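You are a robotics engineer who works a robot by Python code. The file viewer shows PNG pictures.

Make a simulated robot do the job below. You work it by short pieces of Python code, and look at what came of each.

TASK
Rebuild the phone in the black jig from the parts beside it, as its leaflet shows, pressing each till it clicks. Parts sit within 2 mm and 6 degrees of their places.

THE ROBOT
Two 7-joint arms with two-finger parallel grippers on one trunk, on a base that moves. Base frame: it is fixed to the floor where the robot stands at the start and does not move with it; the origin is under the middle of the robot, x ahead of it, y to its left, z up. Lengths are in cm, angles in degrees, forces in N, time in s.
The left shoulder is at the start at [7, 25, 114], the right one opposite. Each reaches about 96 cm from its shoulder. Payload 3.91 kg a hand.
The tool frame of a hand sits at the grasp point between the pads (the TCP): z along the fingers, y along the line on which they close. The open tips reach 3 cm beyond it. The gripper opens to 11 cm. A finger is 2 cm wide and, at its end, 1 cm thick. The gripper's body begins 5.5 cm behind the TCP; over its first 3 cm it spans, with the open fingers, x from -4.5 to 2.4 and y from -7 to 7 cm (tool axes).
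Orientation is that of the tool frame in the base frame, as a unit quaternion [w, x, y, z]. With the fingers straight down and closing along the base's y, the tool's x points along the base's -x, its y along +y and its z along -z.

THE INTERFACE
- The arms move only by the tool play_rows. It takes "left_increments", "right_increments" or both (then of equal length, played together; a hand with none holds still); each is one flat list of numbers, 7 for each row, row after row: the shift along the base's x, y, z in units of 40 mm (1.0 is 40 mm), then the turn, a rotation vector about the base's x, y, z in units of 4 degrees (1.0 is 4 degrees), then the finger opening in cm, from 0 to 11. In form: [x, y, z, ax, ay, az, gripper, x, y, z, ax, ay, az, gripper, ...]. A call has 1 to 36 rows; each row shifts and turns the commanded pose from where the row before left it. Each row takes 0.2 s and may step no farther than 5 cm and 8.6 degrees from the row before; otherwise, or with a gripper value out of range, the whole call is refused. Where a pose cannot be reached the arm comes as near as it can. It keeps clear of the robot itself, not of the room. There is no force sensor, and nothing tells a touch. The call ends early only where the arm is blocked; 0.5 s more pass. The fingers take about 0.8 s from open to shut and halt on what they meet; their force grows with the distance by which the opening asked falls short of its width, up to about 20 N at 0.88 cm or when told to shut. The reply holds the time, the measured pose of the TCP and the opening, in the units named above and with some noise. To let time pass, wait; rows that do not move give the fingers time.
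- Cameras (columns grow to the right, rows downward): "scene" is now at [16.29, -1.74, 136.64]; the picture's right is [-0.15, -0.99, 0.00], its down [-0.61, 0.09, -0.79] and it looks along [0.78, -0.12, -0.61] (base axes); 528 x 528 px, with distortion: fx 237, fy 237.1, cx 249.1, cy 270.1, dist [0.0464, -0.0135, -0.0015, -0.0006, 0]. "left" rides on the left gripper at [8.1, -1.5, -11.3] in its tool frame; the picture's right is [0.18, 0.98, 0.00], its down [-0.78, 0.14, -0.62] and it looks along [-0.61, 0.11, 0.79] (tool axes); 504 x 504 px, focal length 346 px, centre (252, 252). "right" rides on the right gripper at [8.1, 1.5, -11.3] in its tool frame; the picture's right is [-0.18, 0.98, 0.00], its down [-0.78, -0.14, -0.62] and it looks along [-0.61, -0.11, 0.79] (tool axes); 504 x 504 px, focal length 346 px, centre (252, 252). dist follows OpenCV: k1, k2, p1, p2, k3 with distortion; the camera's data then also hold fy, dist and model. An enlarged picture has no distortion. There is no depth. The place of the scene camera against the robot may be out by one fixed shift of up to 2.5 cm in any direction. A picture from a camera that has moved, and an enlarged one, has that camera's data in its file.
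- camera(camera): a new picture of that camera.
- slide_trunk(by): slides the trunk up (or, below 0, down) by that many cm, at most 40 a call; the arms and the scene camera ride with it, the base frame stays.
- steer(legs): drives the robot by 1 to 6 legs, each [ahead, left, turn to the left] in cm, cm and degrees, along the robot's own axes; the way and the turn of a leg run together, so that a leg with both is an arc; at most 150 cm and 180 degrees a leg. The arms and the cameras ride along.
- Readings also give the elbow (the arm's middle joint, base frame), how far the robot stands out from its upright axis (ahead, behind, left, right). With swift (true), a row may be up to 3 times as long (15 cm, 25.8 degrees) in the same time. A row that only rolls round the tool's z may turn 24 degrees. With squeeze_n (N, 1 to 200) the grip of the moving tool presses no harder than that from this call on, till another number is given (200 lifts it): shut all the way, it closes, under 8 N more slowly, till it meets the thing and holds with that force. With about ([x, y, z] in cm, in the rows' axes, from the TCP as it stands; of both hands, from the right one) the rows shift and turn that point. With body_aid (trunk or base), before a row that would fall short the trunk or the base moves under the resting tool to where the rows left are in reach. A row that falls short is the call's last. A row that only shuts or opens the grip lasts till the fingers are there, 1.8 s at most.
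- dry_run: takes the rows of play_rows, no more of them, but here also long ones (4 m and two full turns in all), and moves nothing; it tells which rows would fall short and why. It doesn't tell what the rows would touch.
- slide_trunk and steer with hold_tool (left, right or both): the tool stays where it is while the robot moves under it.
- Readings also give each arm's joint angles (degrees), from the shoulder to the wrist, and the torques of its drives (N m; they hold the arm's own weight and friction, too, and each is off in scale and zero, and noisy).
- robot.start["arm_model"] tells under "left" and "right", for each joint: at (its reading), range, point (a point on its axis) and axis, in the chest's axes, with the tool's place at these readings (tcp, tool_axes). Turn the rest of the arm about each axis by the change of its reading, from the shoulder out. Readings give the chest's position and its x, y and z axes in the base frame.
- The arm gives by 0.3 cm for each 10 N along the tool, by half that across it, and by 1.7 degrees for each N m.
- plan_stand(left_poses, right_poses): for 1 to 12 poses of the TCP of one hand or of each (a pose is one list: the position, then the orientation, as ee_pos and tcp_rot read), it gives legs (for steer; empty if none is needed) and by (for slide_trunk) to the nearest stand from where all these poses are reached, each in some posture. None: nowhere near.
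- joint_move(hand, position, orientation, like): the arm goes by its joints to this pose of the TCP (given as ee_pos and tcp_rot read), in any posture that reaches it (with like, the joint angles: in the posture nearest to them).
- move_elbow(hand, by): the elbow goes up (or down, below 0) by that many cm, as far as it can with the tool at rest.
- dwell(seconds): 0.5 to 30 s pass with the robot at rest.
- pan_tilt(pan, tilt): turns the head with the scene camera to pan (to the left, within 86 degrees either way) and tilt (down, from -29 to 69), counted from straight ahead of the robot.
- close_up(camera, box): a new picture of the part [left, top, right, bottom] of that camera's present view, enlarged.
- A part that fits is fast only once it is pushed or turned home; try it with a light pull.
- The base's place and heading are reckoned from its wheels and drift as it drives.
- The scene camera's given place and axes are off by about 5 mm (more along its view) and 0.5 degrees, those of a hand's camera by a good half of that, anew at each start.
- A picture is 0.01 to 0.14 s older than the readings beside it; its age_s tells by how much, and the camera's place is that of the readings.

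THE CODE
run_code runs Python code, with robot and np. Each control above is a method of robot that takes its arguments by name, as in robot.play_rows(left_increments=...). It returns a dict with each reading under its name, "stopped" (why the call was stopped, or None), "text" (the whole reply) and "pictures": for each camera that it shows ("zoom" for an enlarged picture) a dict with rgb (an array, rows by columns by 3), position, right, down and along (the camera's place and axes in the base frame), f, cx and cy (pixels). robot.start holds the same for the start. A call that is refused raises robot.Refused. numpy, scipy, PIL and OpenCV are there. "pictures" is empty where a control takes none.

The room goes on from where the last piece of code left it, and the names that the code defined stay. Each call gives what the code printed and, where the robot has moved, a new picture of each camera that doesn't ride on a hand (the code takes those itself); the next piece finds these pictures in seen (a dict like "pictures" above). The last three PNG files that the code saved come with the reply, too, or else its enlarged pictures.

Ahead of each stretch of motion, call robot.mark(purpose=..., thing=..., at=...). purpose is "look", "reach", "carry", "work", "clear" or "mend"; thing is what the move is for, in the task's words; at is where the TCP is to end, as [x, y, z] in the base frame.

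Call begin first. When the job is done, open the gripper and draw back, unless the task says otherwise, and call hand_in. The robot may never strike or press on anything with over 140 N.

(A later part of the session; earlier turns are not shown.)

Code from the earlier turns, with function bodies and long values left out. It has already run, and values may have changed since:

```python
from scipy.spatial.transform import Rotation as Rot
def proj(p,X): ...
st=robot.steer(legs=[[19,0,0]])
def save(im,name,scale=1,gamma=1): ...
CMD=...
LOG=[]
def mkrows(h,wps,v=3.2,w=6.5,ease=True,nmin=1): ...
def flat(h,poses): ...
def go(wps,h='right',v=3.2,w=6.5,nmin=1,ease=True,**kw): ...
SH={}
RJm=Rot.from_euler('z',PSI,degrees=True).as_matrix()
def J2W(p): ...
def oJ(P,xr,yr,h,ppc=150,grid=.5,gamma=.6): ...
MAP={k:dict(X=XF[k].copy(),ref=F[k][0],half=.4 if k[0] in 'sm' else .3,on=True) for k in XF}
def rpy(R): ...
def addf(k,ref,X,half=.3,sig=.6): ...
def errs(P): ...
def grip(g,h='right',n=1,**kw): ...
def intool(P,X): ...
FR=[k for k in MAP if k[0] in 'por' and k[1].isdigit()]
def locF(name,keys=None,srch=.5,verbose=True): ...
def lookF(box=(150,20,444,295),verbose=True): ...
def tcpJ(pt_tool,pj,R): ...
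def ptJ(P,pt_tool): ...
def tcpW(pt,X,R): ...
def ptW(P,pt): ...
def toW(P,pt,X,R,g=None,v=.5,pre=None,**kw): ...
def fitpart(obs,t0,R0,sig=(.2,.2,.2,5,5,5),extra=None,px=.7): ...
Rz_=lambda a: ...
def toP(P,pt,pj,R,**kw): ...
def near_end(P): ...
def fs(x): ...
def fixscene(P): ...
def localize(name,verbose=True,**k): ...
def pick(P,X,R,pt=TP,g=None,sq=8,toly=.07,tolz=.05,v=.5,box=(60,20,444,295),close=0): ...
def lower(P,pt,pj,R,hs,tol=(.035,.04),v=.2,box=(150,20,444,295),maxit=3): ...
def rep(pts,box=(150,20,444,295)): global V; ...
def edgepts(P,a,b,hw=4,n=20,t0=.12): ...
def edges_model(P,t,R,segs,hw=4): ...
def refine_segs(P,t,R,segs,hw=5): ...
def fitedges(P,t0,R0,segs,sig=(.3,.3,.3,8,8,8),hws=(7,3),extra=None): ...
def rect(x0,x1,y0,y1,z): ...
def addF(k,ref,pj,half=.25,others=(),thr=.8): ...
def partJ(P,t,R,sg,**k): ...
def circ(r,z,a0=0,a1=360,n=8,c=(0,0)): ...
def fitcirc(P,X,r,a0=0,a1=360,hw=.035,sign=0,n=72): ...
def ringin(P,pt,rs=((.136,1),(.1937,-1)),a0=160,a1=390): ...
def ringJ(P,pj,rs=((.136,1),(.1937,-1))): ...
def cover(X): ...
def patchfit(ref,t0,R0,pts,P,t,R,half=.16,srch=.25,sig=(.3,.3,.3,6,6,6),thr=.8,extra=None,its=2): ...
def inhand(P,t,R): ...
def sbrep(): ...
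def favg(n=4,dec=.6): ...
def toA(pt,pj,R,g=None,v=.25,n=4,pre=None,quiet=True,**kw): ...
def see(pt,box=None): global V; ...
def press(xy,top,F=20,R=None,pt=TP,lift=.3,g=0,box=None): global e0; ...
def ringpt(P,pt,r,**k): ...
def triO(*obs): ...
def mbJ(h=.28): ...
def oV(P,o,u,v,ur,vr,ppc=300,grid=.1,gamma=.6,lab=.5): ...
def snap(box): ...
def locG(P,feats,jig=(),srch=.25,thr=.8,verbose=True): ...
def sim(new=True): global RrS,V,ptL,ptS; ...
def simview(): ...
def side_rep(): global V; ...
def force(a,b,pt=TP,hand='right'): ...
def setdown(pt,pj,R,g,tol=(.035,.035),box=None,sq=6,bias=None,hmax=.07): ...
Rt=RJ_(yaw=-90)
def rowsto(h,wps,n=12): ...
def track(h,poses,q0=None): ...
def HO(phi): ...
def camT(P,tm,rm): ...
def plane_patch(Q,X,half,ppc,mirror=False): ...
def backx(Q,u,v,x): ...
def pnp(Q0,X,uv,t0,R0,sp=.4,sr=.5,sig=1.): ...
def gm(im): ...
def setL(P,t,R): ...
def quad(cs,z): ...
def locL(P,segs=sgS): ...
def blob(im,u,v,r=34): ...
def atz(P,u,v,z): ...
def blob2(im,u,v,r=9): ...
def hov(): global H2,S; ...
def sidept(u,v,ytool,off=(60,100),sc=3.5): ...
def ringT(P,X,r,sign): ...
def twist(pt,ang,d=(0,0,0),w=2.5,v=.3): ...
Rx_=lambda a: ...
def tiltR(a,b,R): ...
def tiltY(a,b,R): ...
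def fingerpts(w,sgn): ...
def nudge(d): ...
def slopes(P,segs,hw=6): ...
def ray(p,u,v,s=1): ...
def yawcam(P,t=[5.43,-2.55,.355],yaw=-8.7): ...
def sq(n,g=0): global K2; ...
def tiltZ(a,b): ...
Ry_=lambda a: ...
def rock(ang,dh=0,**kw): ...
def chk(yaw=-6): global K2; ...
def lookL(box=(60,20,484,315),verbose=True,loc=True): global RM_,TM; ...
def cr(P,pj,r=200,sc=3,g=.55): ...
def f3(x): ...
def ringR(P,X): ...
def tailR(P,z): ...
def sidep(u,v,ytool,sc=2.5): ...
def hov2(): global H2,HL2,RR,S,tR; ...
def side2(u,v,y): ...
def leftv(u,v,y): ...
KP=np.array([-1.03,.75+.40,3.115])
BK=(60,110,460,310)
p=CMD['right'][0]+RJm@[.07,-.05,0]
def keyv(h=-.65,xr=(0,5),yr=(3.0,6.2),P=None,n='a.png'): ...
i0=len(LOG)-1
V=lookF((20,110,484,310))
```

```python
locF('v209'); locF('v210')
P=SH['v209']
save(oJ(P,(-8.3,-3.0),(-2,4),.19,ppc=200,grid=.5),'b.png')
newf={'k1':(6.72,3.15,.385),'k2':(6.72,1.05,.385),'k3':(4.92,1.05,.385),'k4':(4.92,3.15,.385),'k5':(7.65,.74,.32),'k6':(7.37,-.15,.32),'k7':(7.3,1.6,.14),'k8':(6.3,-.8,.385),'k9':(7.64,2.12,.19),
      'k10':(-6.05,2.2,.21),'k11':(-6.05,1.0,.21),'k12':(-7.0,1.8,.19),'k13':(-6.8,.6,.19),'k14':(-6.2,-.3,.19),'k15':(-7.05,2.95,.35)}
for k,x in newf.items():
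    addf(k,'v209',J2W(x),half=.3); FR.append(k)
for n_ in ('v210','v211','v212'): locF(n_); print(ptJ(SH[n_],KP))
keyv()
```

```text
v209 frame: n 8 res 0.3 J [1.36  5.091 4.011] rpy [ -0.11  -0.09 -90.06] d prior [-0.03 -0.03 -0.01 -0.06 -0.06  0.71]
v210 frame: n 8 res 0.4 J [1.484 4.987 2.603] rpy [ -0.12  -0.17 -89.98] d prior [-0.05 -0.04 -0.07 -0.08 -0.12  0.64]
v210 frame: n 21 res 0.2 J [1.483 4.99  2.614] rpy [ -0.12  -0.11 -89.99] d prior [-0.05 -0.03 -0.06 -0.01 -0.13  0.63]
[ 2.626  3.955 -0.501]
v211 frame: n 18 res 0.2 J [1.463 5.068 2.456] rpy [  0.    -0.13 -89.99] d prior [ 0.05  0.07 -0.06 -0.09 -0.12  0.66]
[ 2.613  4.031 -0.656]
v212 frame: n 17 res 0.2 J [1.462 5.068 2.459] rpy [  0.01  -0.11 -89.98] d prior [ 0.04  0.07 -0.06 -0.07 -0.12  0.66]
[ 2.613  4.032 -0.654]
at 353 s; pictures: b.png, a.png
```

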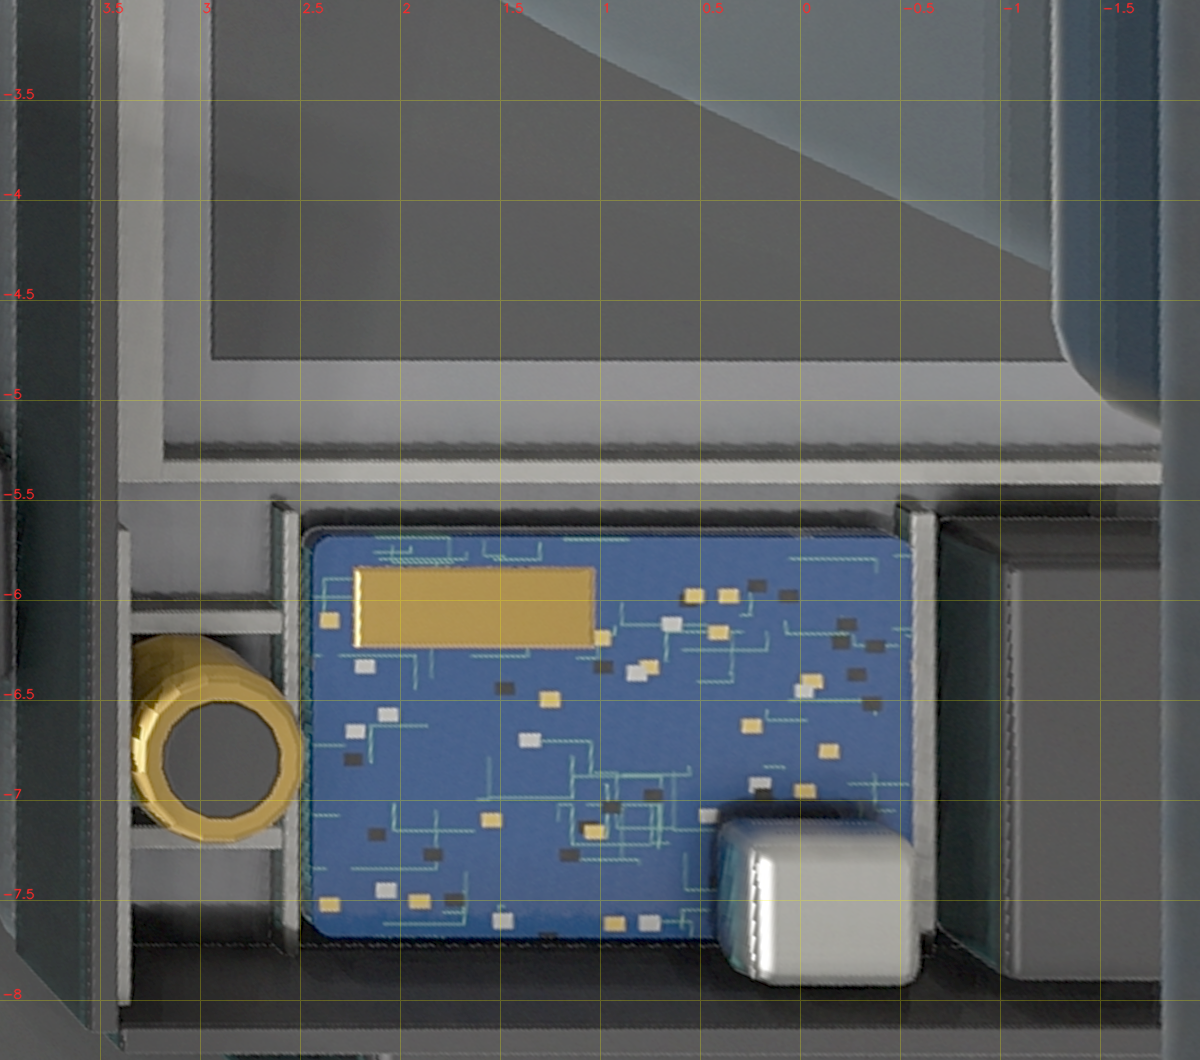

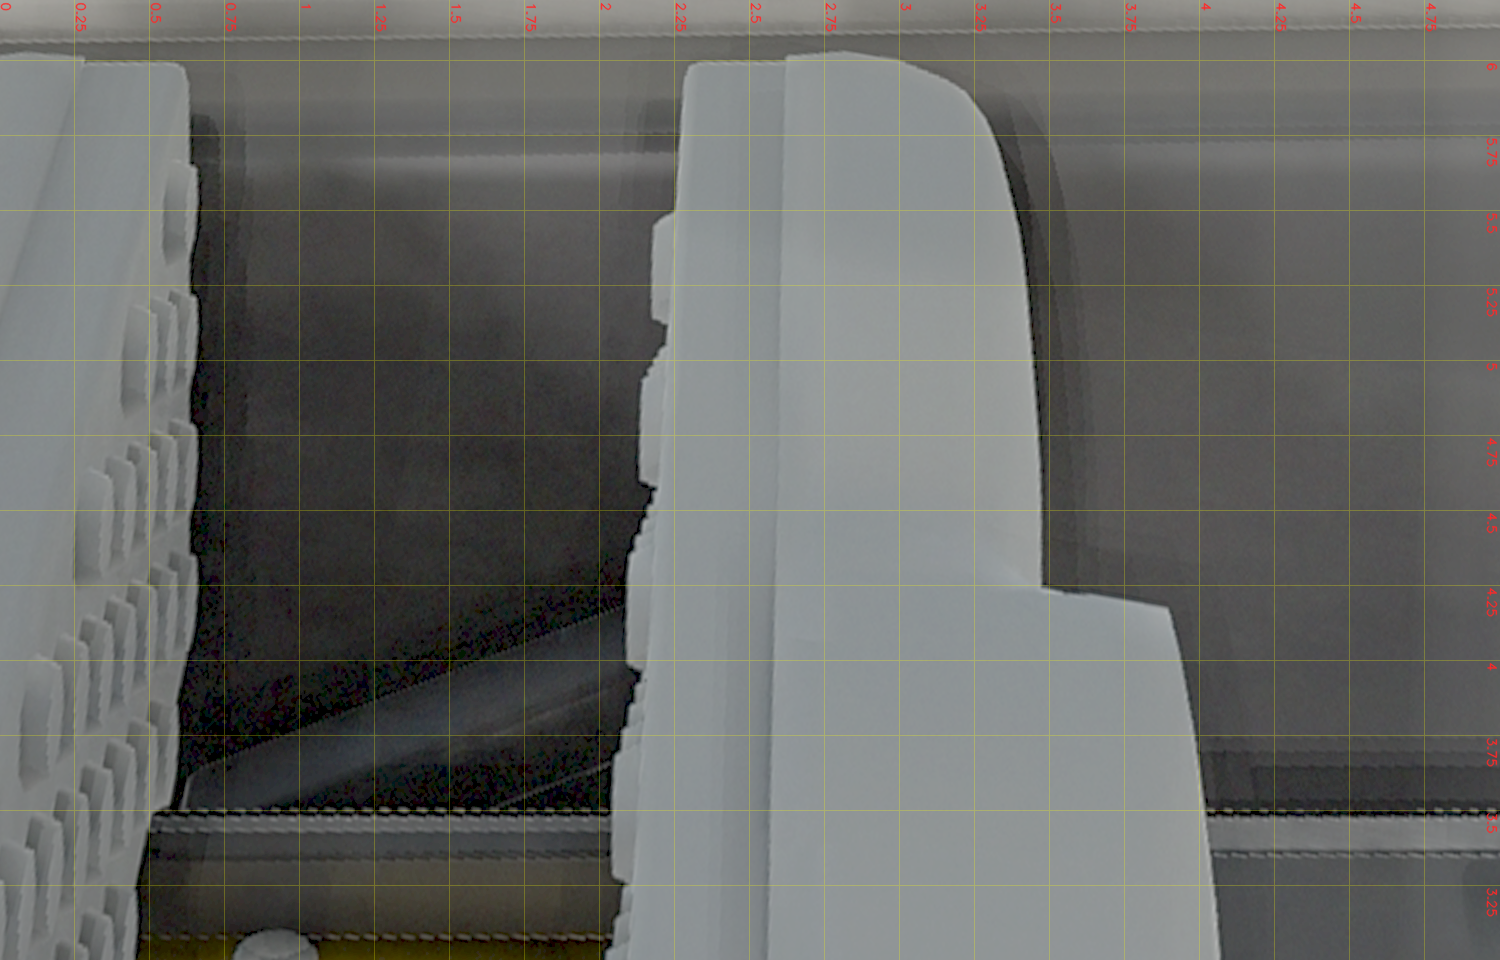

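```python
MAP['k15']['on']=False
def dragk(segs,dzz=0,v=.16):
    p,R,_=CMD['right']; c=p+R@KP; wps=[]
    for L,a,tw in segs:
        c=c+RJm@np.array([L*np.cos(np.radians(a)),L*np.sin(np.radians(a)),dzz/len(segs)]); R=Rz_(tw)@R; wps.append((c-R@KP,R,None))
    go(wps,v=v,w=2.5,quiet=True); q=see(KP,BK); force(i0,len(LOG)-1,KP); return q
dragk([(.6,48,0)],-.02); keyv()
```

```text
t 354.9 [ 2.995  4.425 -0.904] [ -0.14  -0.35 -90.05] e [-0.238  0.124  0.013]
354.9 [ 1.57  1.19  0.2   0.17 -0.11  0.09 -0.03] F [-0.   0.7 -2.7] res [ 0.33  0.88 -0.45  0.36 -0.03 -0.07 -0.04]
at 355 s; pictures: scene, a.png
```

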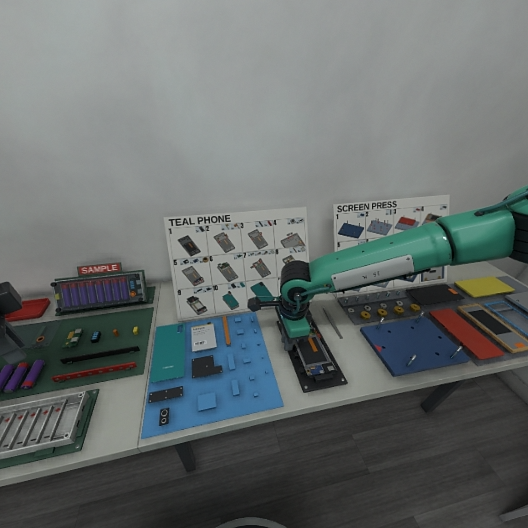

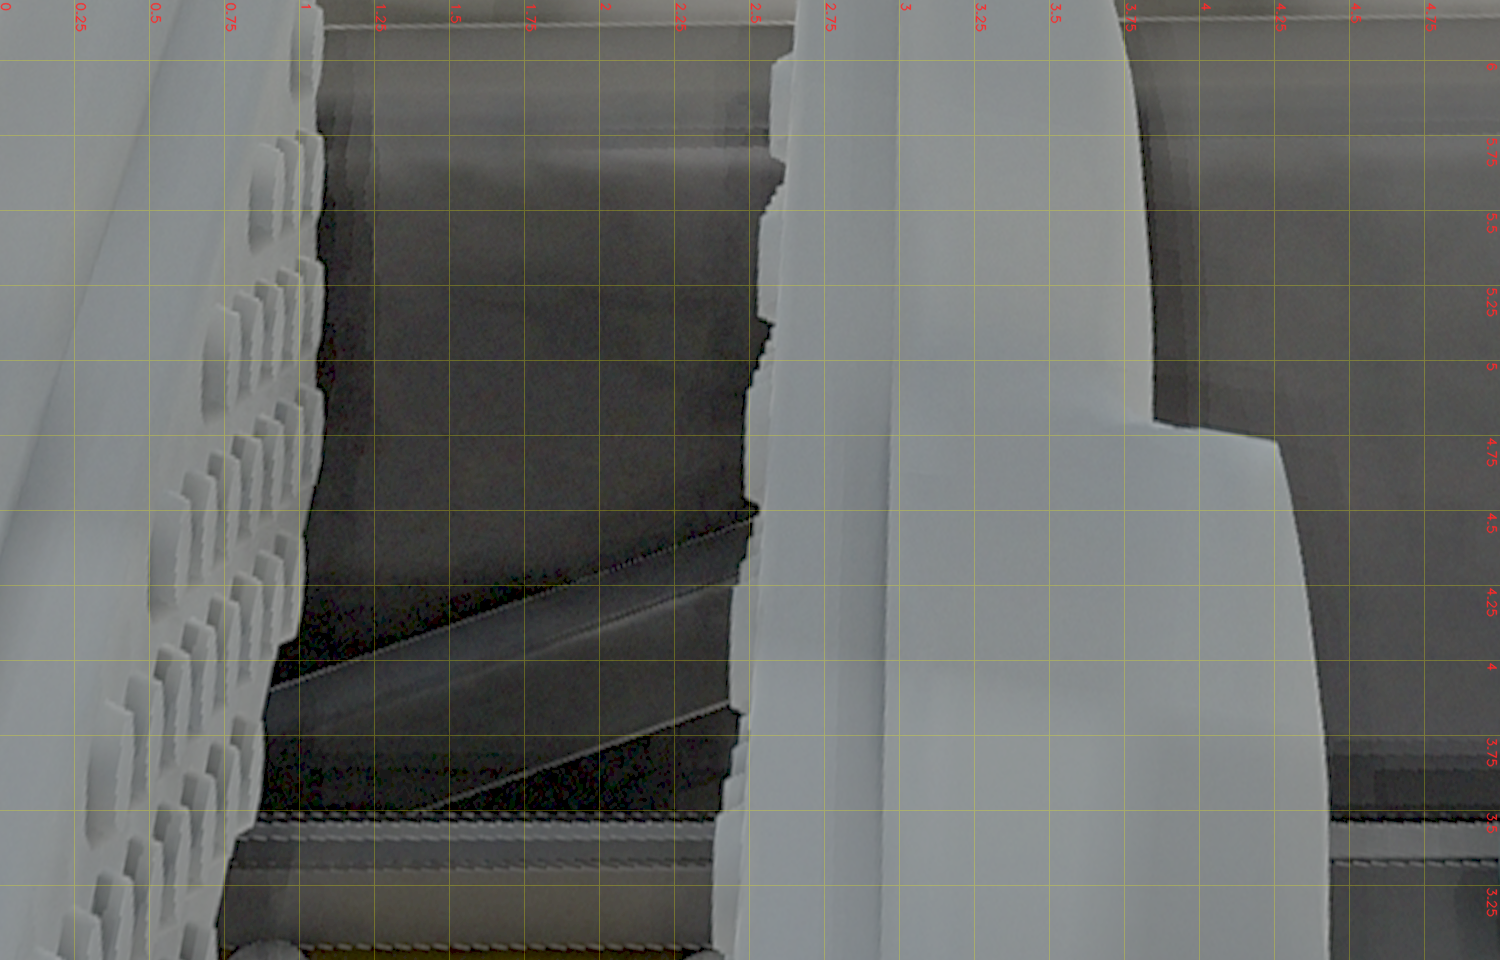

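```python
e=np.array([-.21,.13,.06]); p0=CMD['right'][0]
tg=J2W(tcpJ(KP,[2.62,3.96,-.62],Rt))-e
robot.mark(purpose='mend',thing='volume key',at=list(tg.round(1)))
go([([p0[0],p0[1],tg[2]+.05],None,None),(tg,None,None)],v=.25,quiet=True); see(KP,BK); i0=len(LOG)-1
keyv(-.76)
```

```text
t 356.1 [ 2.648  3.952 -0.616] [ -0.06  -0.25 -90.03] e [-0.179  0.138  0.061]
at 356 s; pictures: scene, a.png
```

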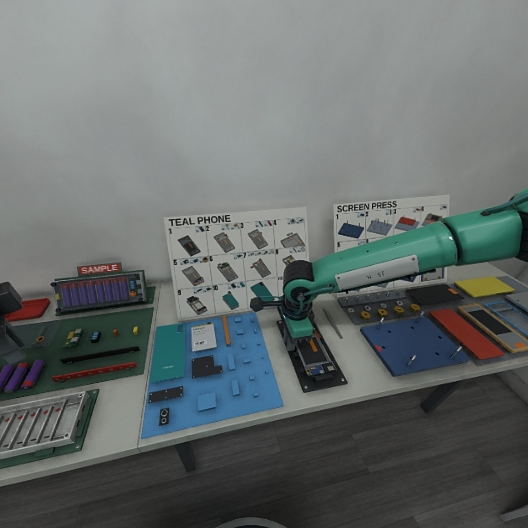

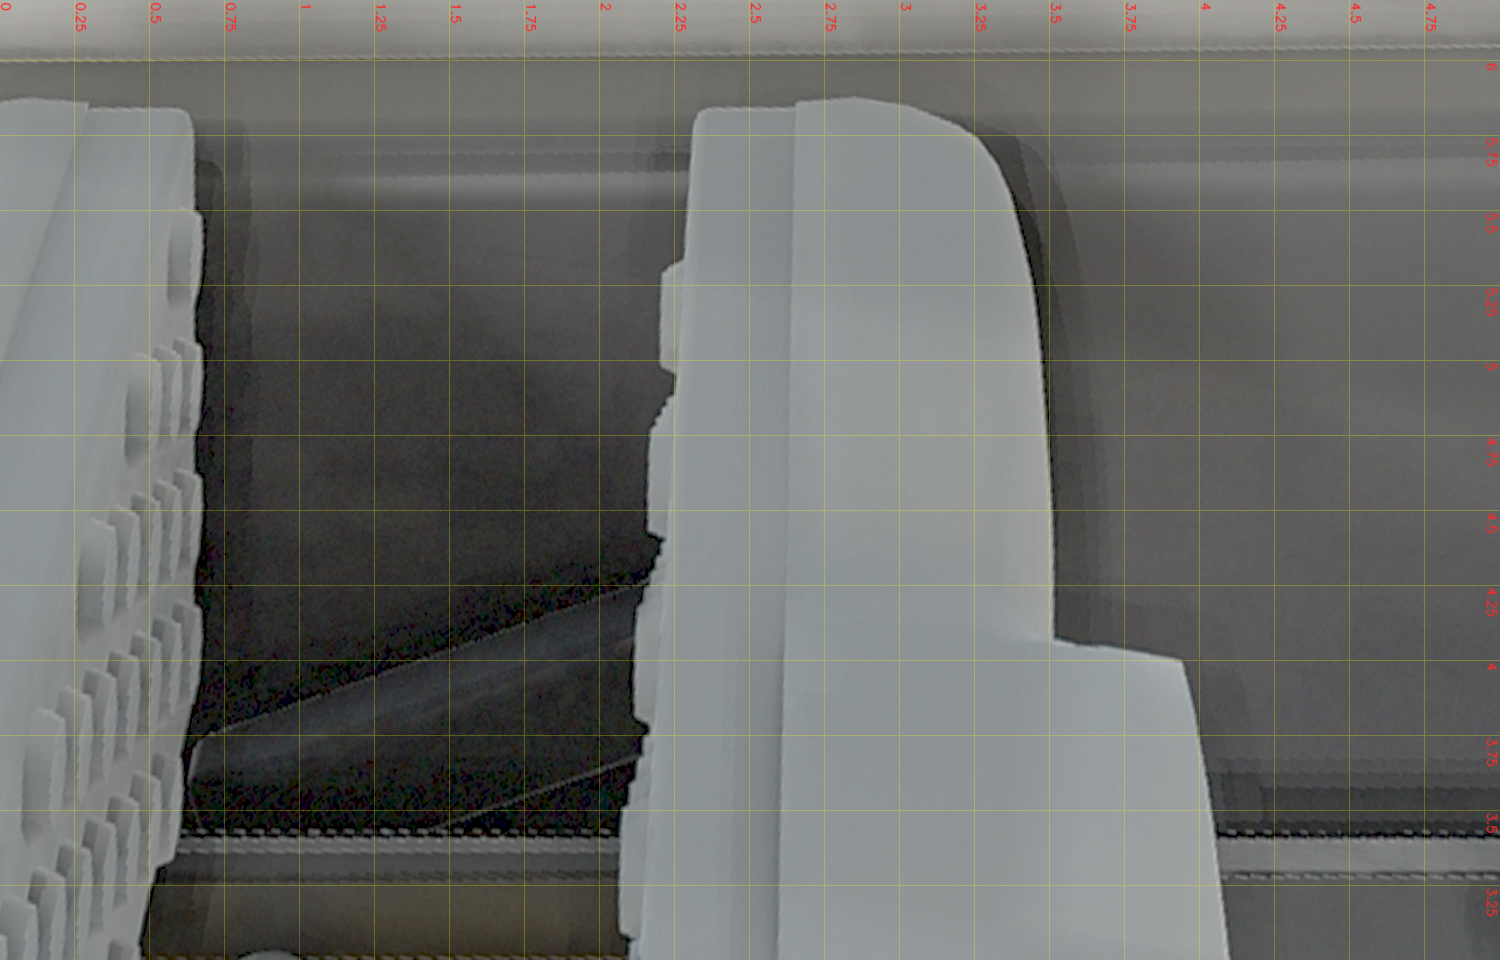

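```python
p=CMD['right'][0]+[0,0,-.28]
go([(p,None,None),(p+RJm@[.05,.38,0],None,None)],v=.14,quiet=True); see(KP,BK); force(i0,len(LOG)-1,KP); keyv(-.76)
```

```text
t 357.9 [ 2.653  4.316 -0.804] [ -0.06  -0.28 -90.04] e [-0.223  0.122  0.152]
357.9 [-0.97 -0.81  0.    0.02  0.13 -0.11 -0.03] F [ 0.2 -0.7  1.5] res [-0.21 -0.5   0.29 -0.23  0.02  0.04 -0.02]
at 358 s; pictures: scene, a.png
```

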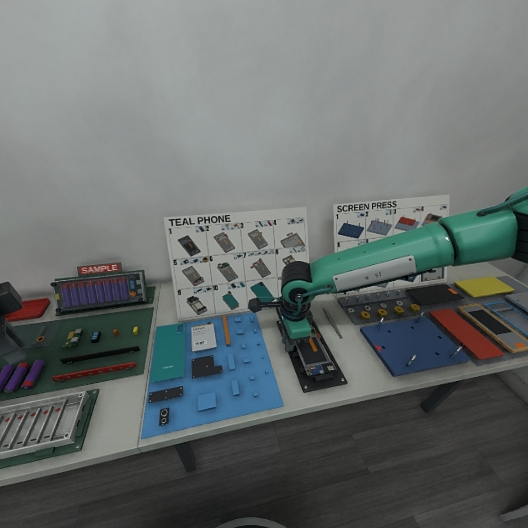

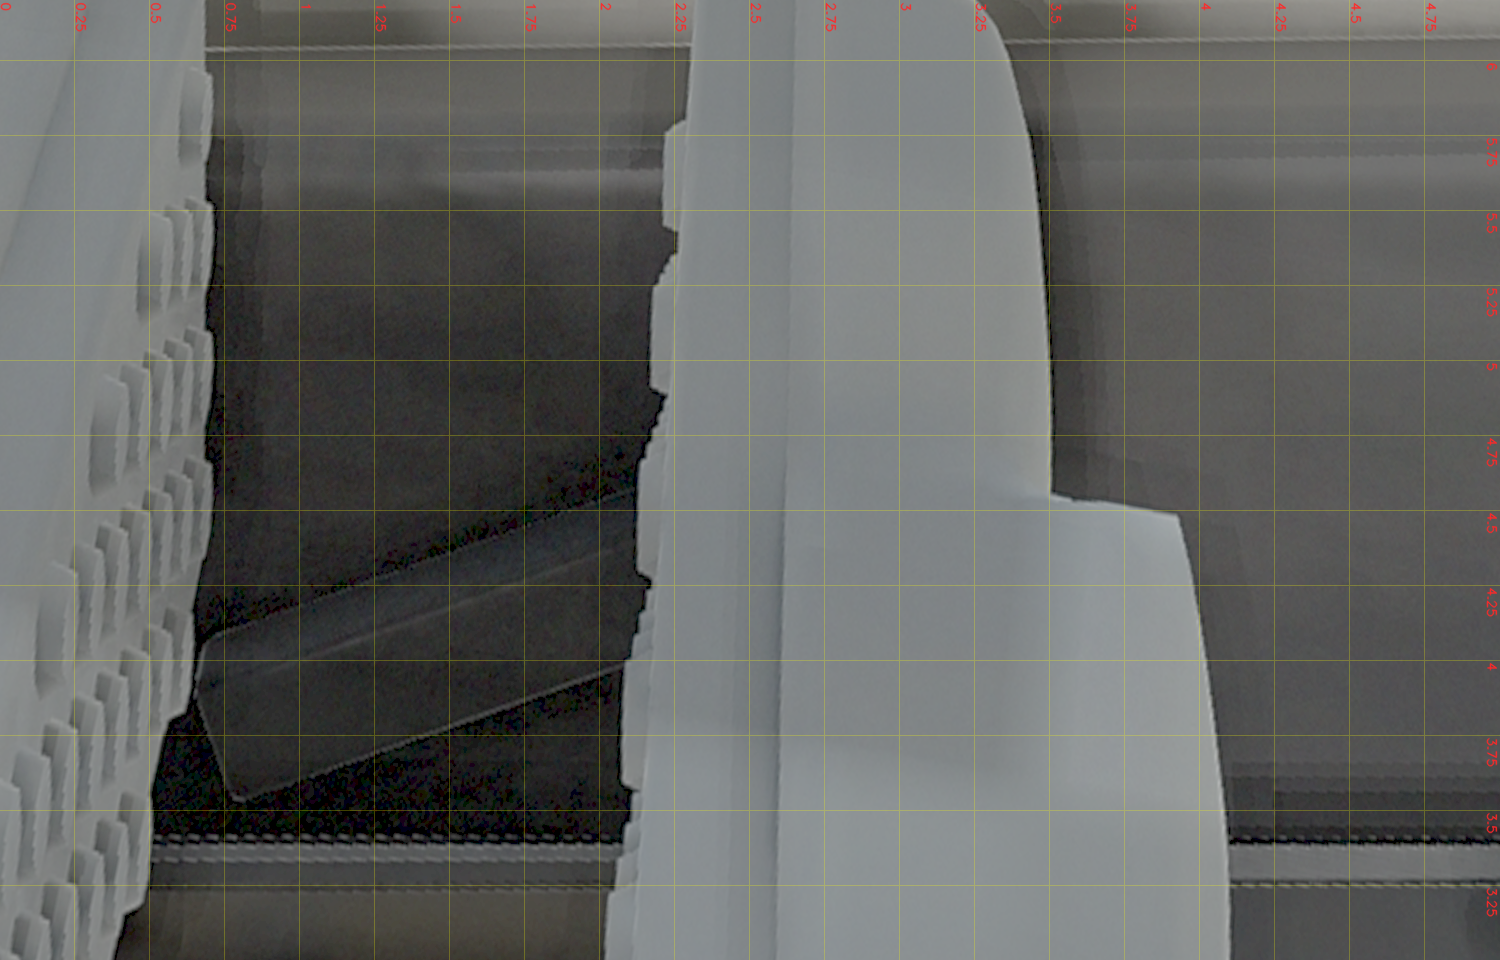

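```python
dragk([(.55,92,-17)],-.03); keyv(-.76)
```

```text
t 359.9 [ 2.66   4.927 -0.76 ] [  -0.03   -0.13 -107.14] e [-0.198  0.185  0.229]
359.9 [-1.63  0.31 -0.04  0.44  0.12 -0.2  -0.05] F [ 0.3 -0.9  2.5] res [-0.4   0.7   0.53  0.12 -0.02 -0.01 -0.05]
at 360 s; pictures: scene, a.png
```

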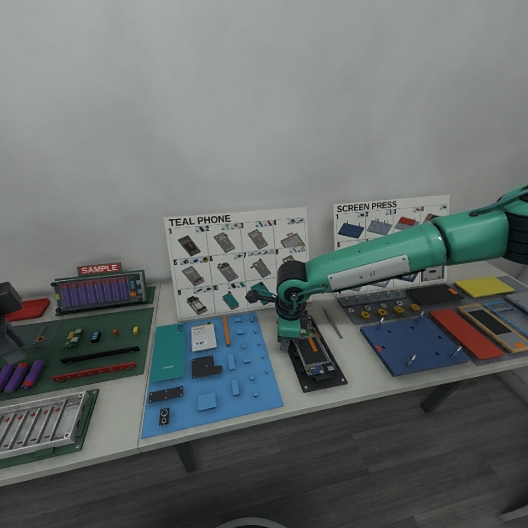

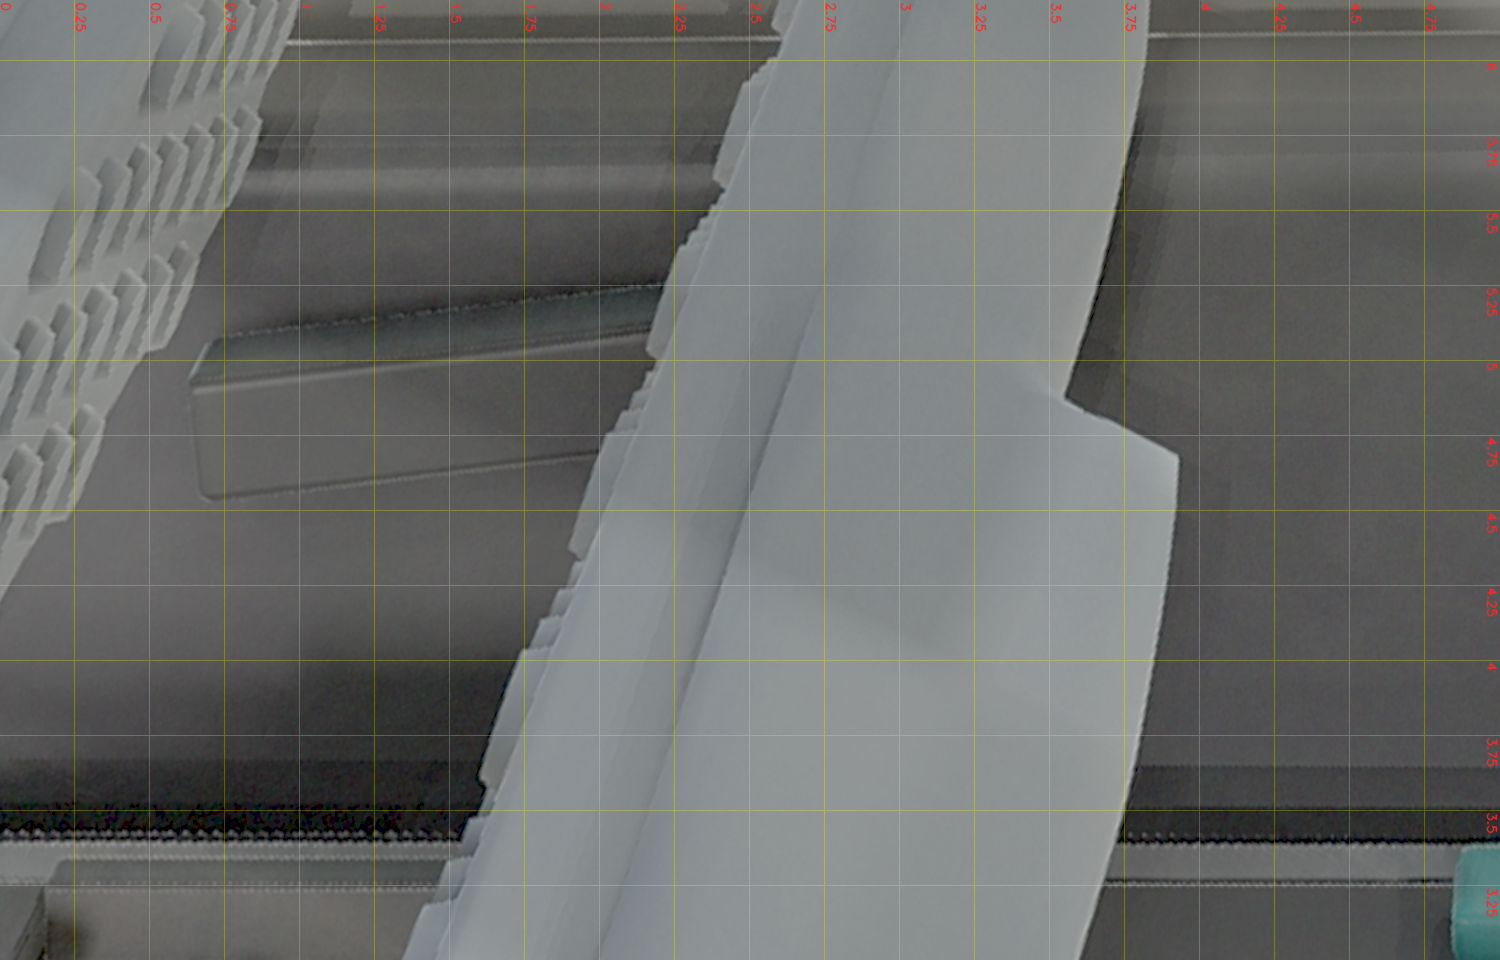

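```python
dragk([(.2,90,-8)],0,v=.1); keyv(-.76)
```

```text
t 361.4 [ 2.649  5.098 -0.8  ] [  -0.02   -0.37 -115.09] e [-0.202  0.169  0.184]
361.4 [-0.33 -0.15 -0.52 -0.63  0.07 -0.08 -0.1 ] F [-0.4 -0.2  1.3] res [ 0.16 -0.1  -0.2  -0.53  0.12 -0.01 -0.09]
at 361 s; pictures: scene, a.png
```

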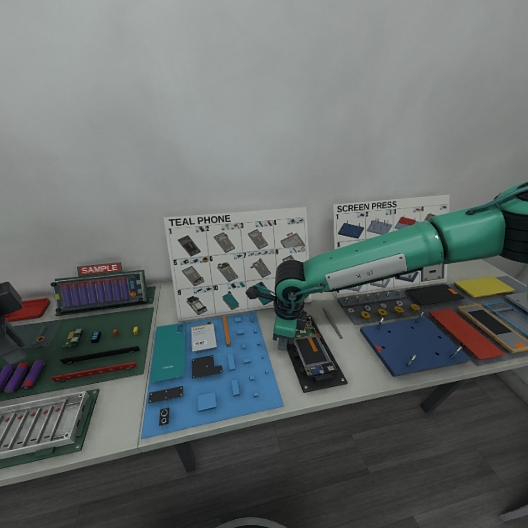

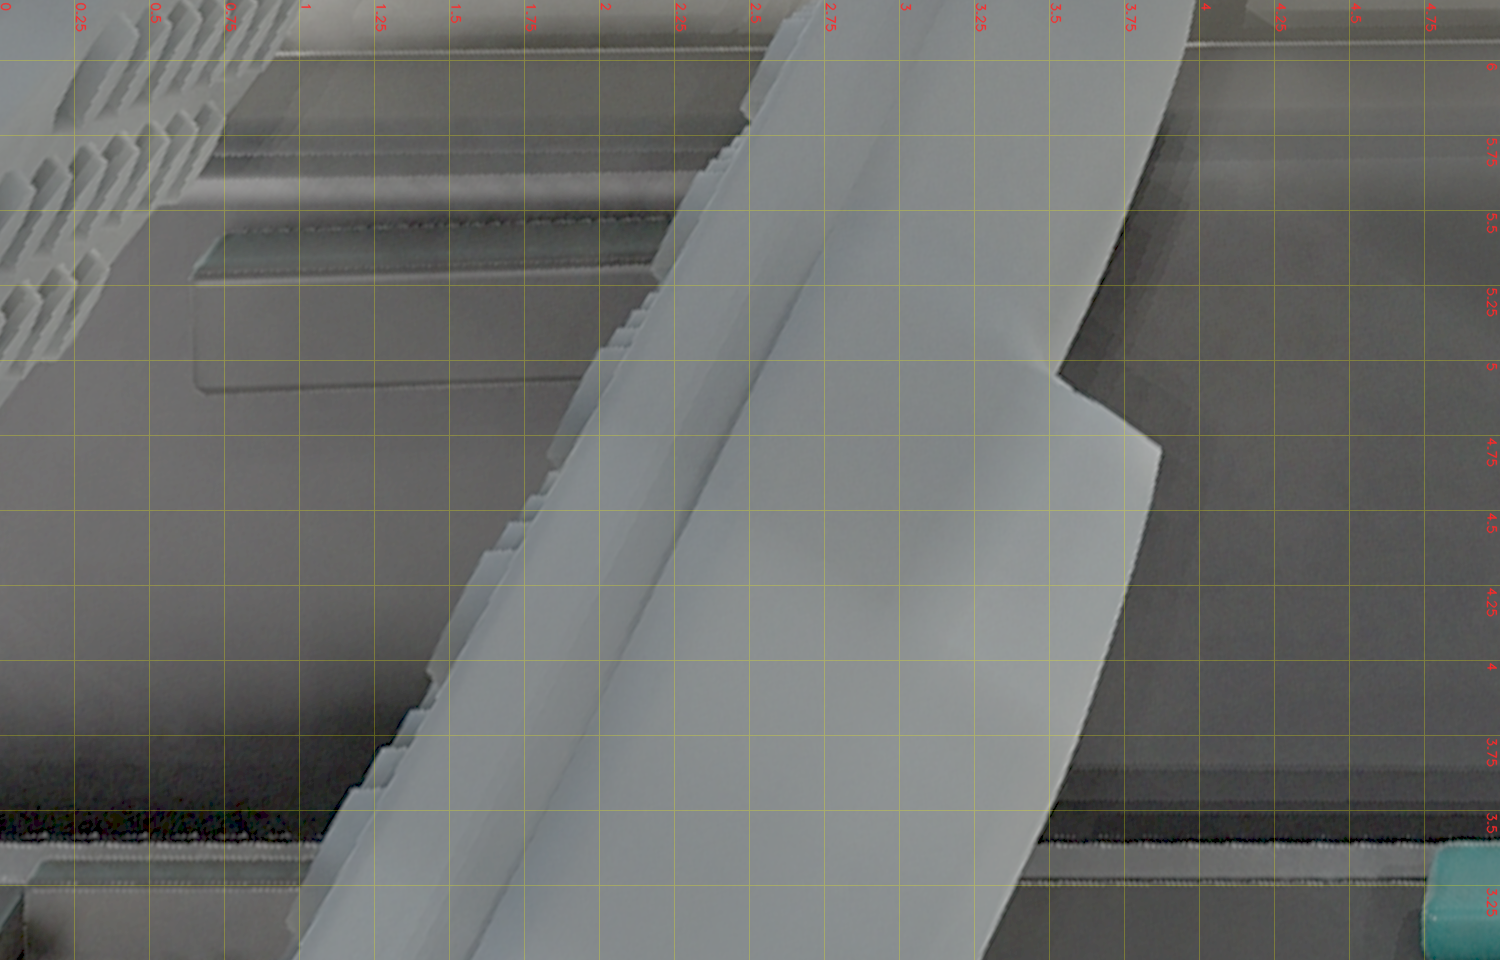

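```python
KC=np.array([-1.03,0,3.115])
def ptpath(pt,wps,e=np.array([-.2,.13,.06]),n=4):
    """waypoints for a tool point: (pj,R,g); turns are made about that point"""
    p,R0,g0=CMD['right']; c0=p+R0@pt; out=[]
    for pj,R,g in wps:
        c1=J2W(pj)-e; rv=Rot.from_matrix(R@R0.T).as_rotvec(); g=g0 if g is None else g
        for f in np.arange(1,n+1)/n:
            Rf=Rot.from_rotvec(rv*f).as_matrix()@R0; out.append((c0+(c1-c0)*f-Rf@pt,Rf,g0+(g-g0)*f))
        c0,R0,g0=c1,R,g
    return out
Rpk=Rz_(2-.8)@Rt@Ry_(-8); Rpt=Rz_(-.8)@Rt@Ry_(66)
w=ptpath(KC,[([1.85,4.96,-.4],Rpk,3.0),([1.85,4.96,1.4],Rpk,3.0),([-1.3,1.8,1.2],Rpt,3.0),([-1.3,1.8,0.05],Rpt,3.0)])
rr=mkrows('right',w,v=2,w=7); print(len(rr),robot.dry_run(right_increments=flat('right',rr))['text'][:400])
print(st['right_joint angles'],st['right_elbow'])
S=fixscene(dict(robot.close_up(camera='scene',box=[260,250,500,420])['pictures']['zoom'])); save(S['rgb'],'a.png',scale=2.5,gamma=.7)
for pj in ([-1.3,-7.5,0],[-1.3,-13.3,7],[-1.3,-13.3,-1.7],[-1.3,-20,-1.7]): print(pj,proj(S,J2W(pj))*2.5)
```

```text
18 every row is in reach
[102.9, 35.0, -122.9, 111.7, -89.0, 62.9, 6.3] [59.07, -46.65, 120.22]
[-1.3, -7.5, 0] [437.646 719.568]
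[-1.3, -13.3, 7] [595.575 601.722]
[-1.3, -13.3, -1.7] [539.937 720.718]
[-1.3, -20, -1.7] [663.81  697.737]
at 361 s; pictures: scene, a.png
```

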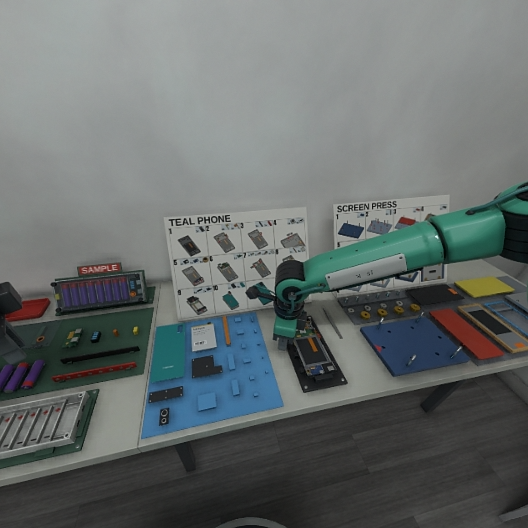

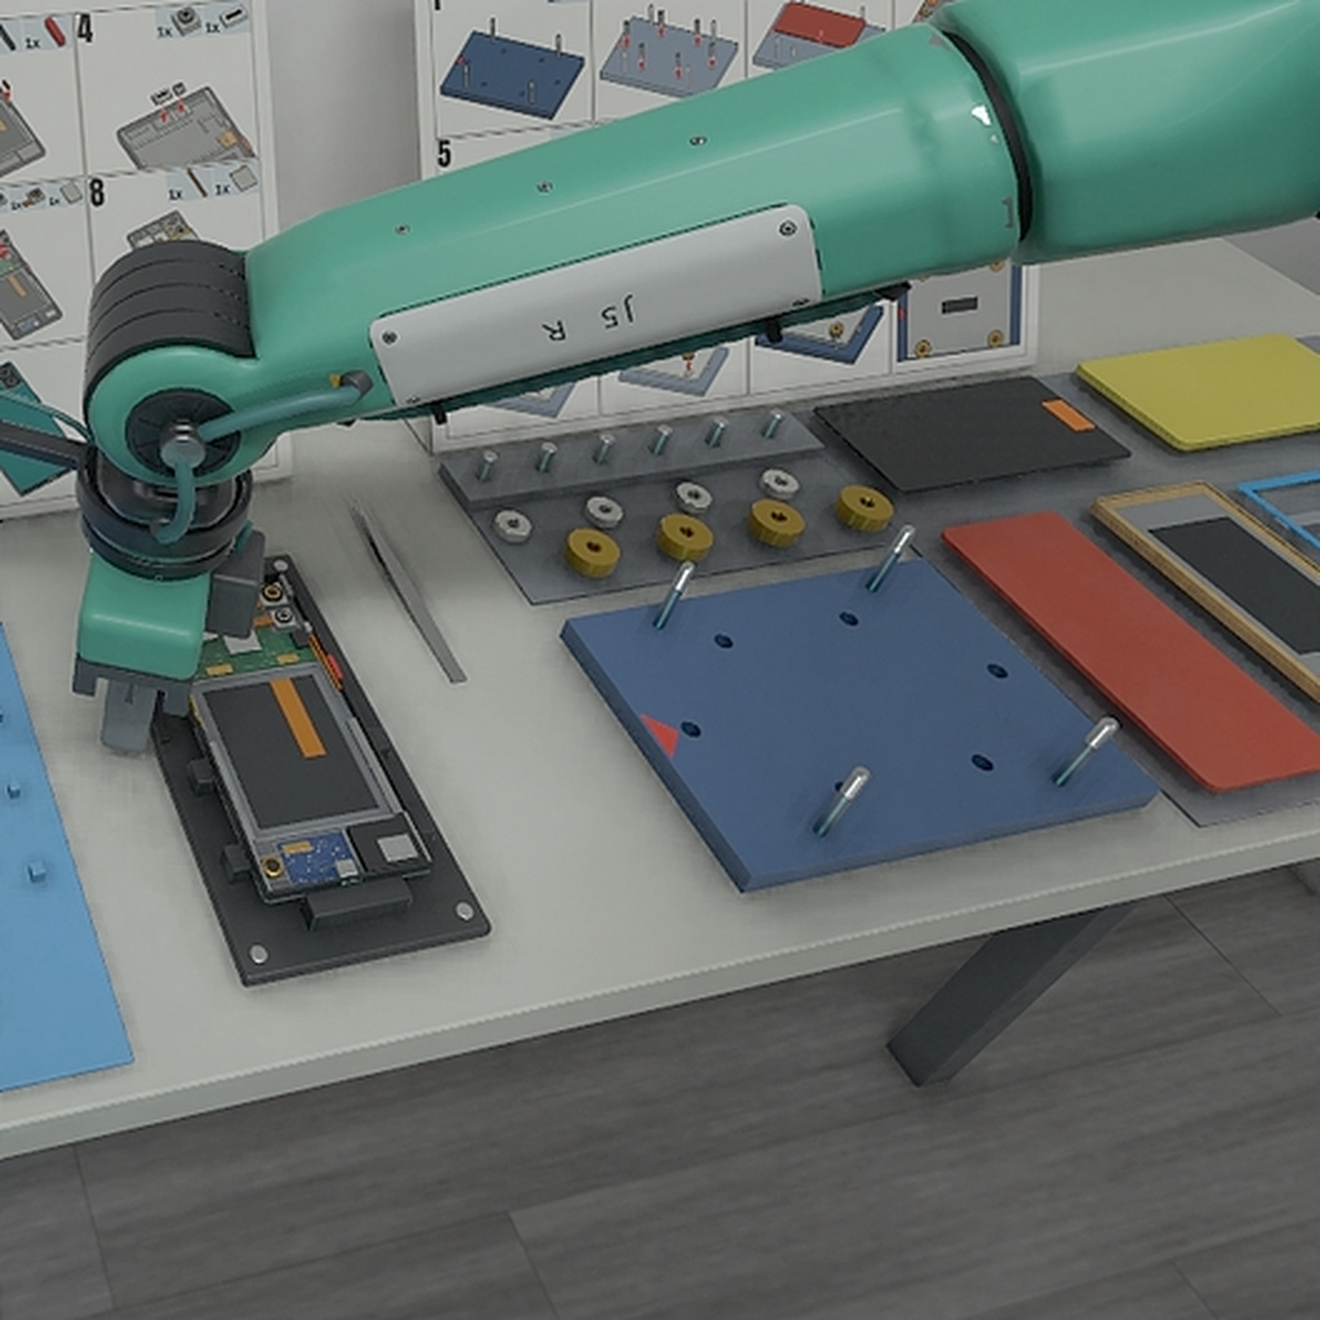

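```python
p0=CMD['right'][0]
robot.mark(purpose='mend',thing='volume key',at=list((J2W([1.85,4.96,-.9])-Rpk@KC).round(1)))
go([(p0+[0,0,.55],None,None)]+[(J2W([1.85,4.96,-.42])-np.array([-.2,.15,.06])-Rpk@KC,Rpk,3.0)],v=.5,w=6,quiet=True,squeeze_n=20)
see(KC,BK); print(st['right_width']); keyv(-.77)
```

```text
t 363.5 [ 1.827  4.969 -0.432] [ -0.12  -8.36 -88.06] e [-0.237  0.175  0.039]
3.0
at 363 s; pictures: scene, a.png
```

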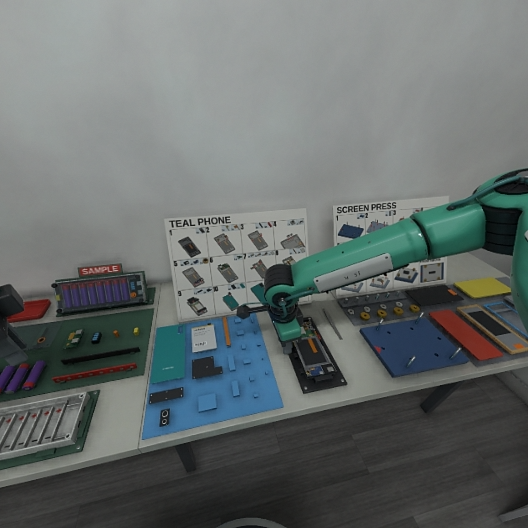

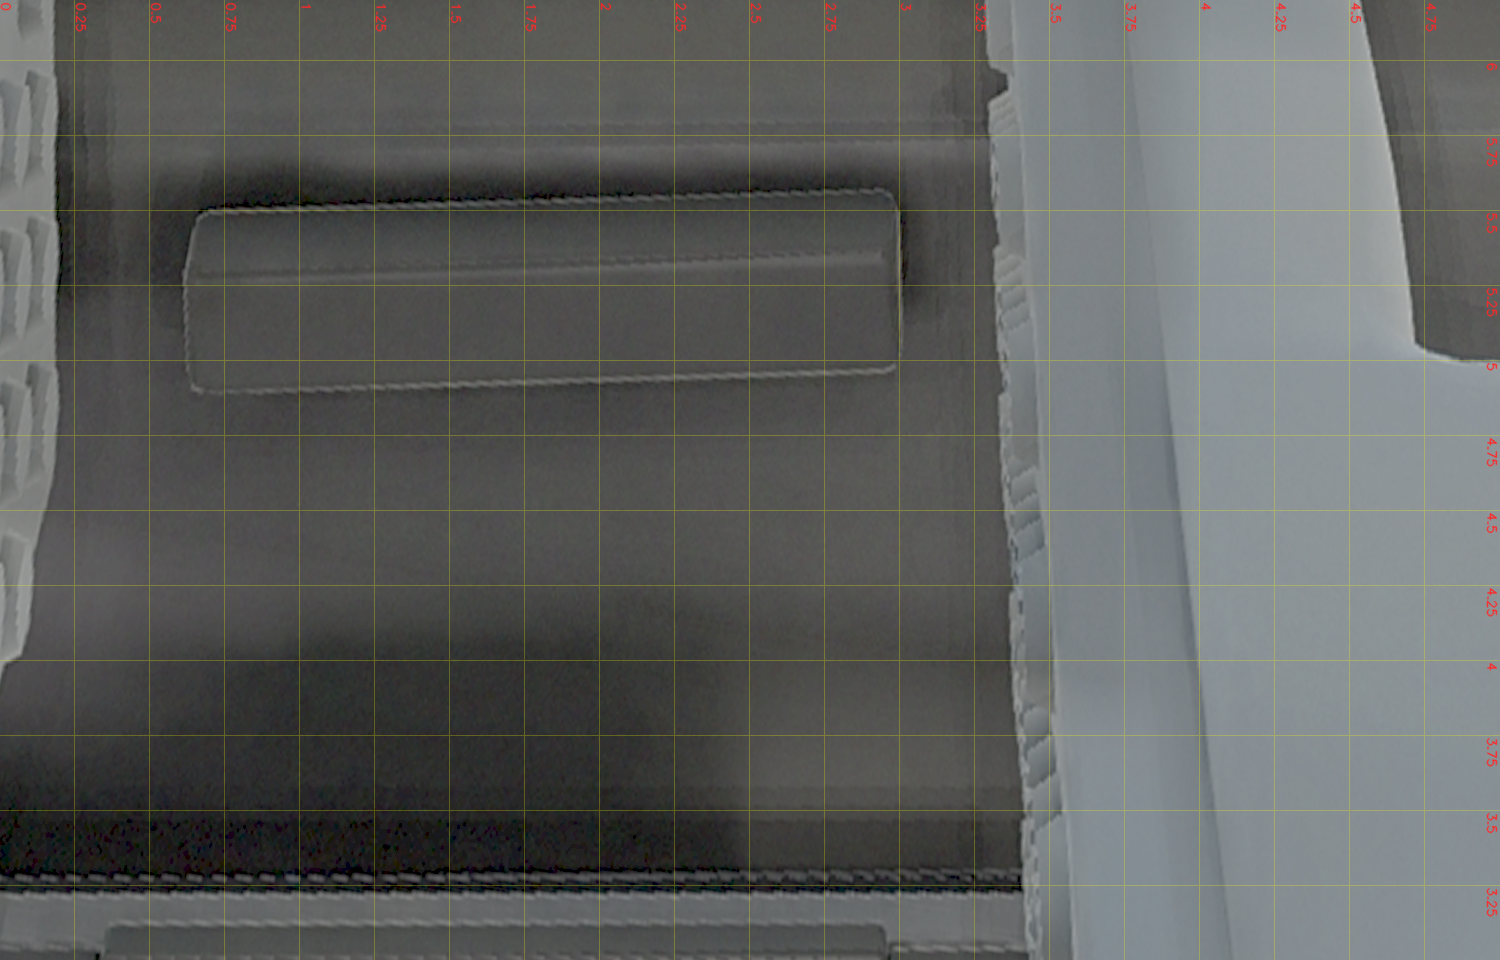

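```python
i0=len(LOG)-1
go([(CMD['right'][0]+RJm@[-.02,-.03,-.56],None,None)],v=.25,quiet=True); q=see(KC,BK); force(i0,len(LOG)-1,KC)
if abs(q[0]-1.815)<.08 and abs(q[1]-4.93)<.07 and q[2]<-.92:
    grip(0,squeeze_n=5,quiet=True); see(KC,BK); print(st['right_width'])
keyv(-.77)
```

```text
t 364.5 [ 1.839  4.893 -0.928] [ -0.06  -8.39 -88.12] e [-0.204  0.132  0.102]
364.5 [-0.57 -1.31 -0.45 -0.46 -0.04 -0.12 -0.07] F [-0.5 -0.4  1.7] res [ 0.02 -1.18 -0.18 -0.32  0.03  0.06 -0.06]
t 365.5 [ 1.908  4.931 -0.947] [ -0.25  -8.48 -88.11] e [-0.128  0.179  0.081]
2.36
at 366 s; pictures: scene, a.png
```

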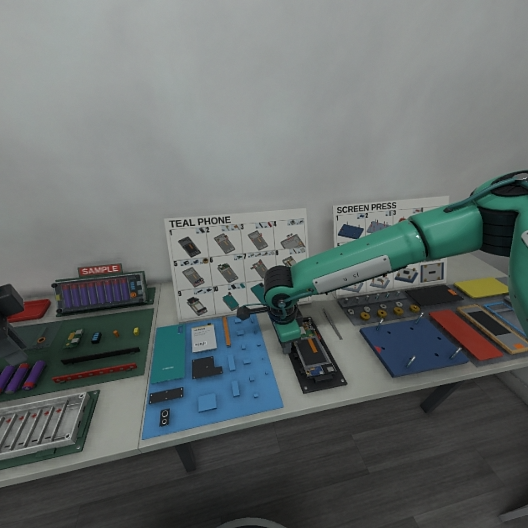

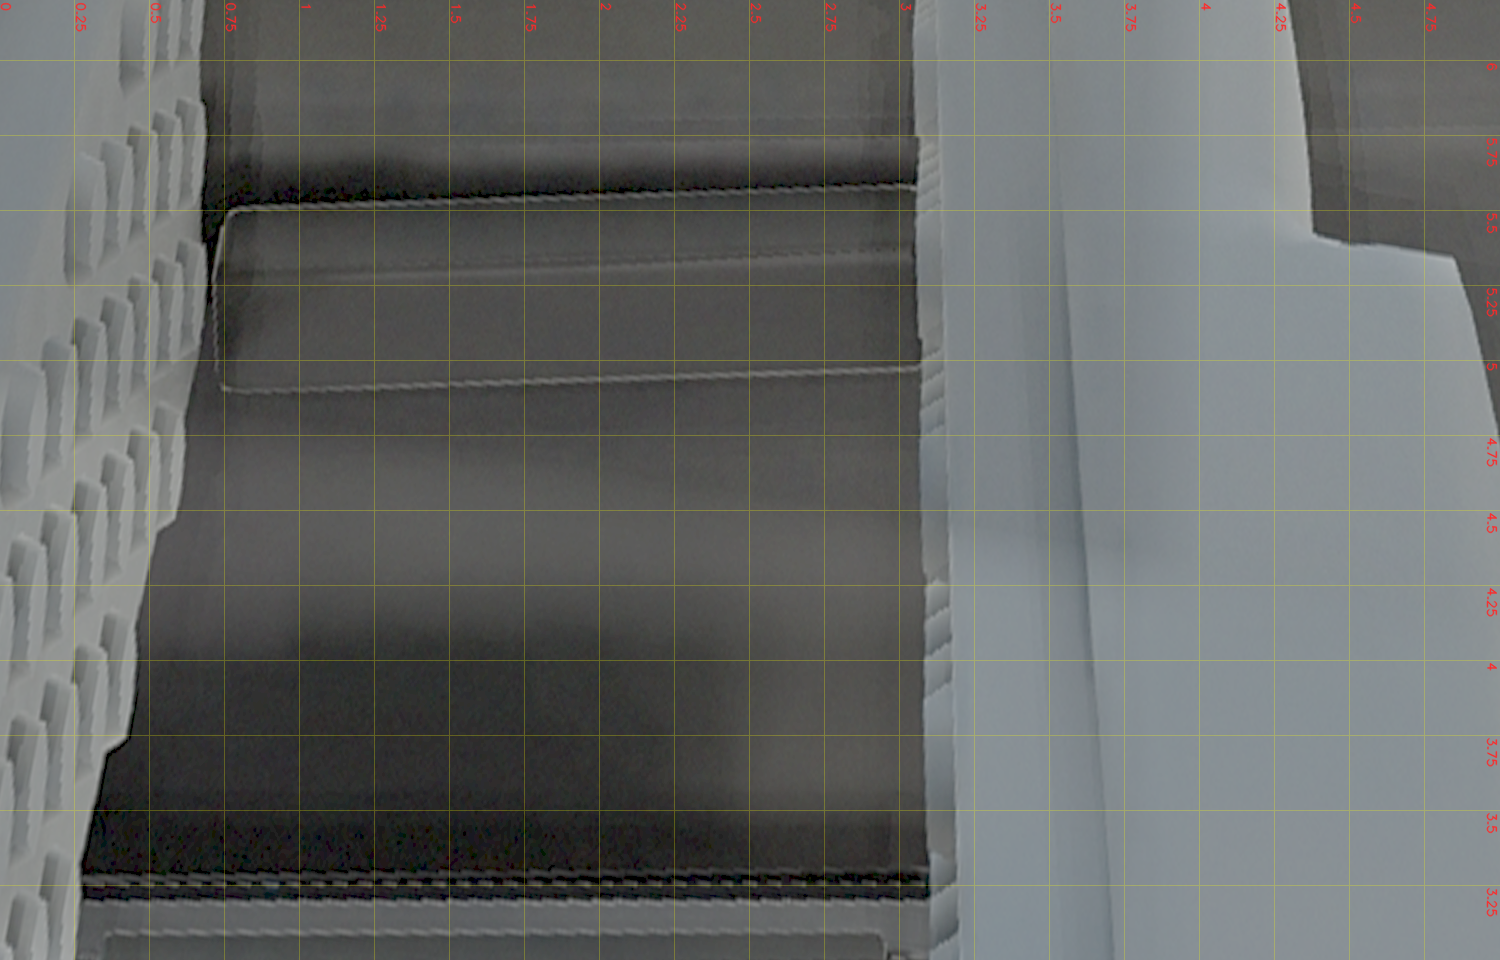

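```python
KB=intool(V,J2W([1.908,4.935,-1.03])); KB[1]=0; print(KB); VK0=V
Rpt=Rz_(-.8)@Rt@Ry_(67)
w=ptpath(KB,[([1.85,4.93,1.0],Rpk,0),([1.0,4.0,1.7],Rz_(0)@Rt@Ry_(12),0),([-1.3,1.8,.9],Rpt,0)],e=np.array([-.2,.15,.06]))
robot.mark(purpose='mend',thing='volume key',at=list(w[-1][0].round(1)))
go(w,v=1.0,w=5.5,squeeze_n=5)
V=lookF((20,20,484,320)); print(ptJ(V,KB),errs(V)[0],st['right_width'],st['right_elbow'])
save(V['rgb'],'a.png',scale=.65,gamma=.6)
```

```text
[-1.014  0.     3.197]
right t 370.0 cmd [ 67.792 -23.308  84.802] err [-0.192  0.258  0.108] rot [-0.61 -0.09  0.11] w 2.36
v221 frame: n 22 res 0.7 J [-1.278 -0.842  3.065] rpy [  0.01  66.43 -90.15] d prior [-0.01 -0.15 -0.06 -0.03  0.14  0.57]
[-1.271  1.683  0.858] [-0.138  0.058  0.043] 2.36 [41.03, -61.31, 107.69]
at 370 s; pictures: scene, a.png
```

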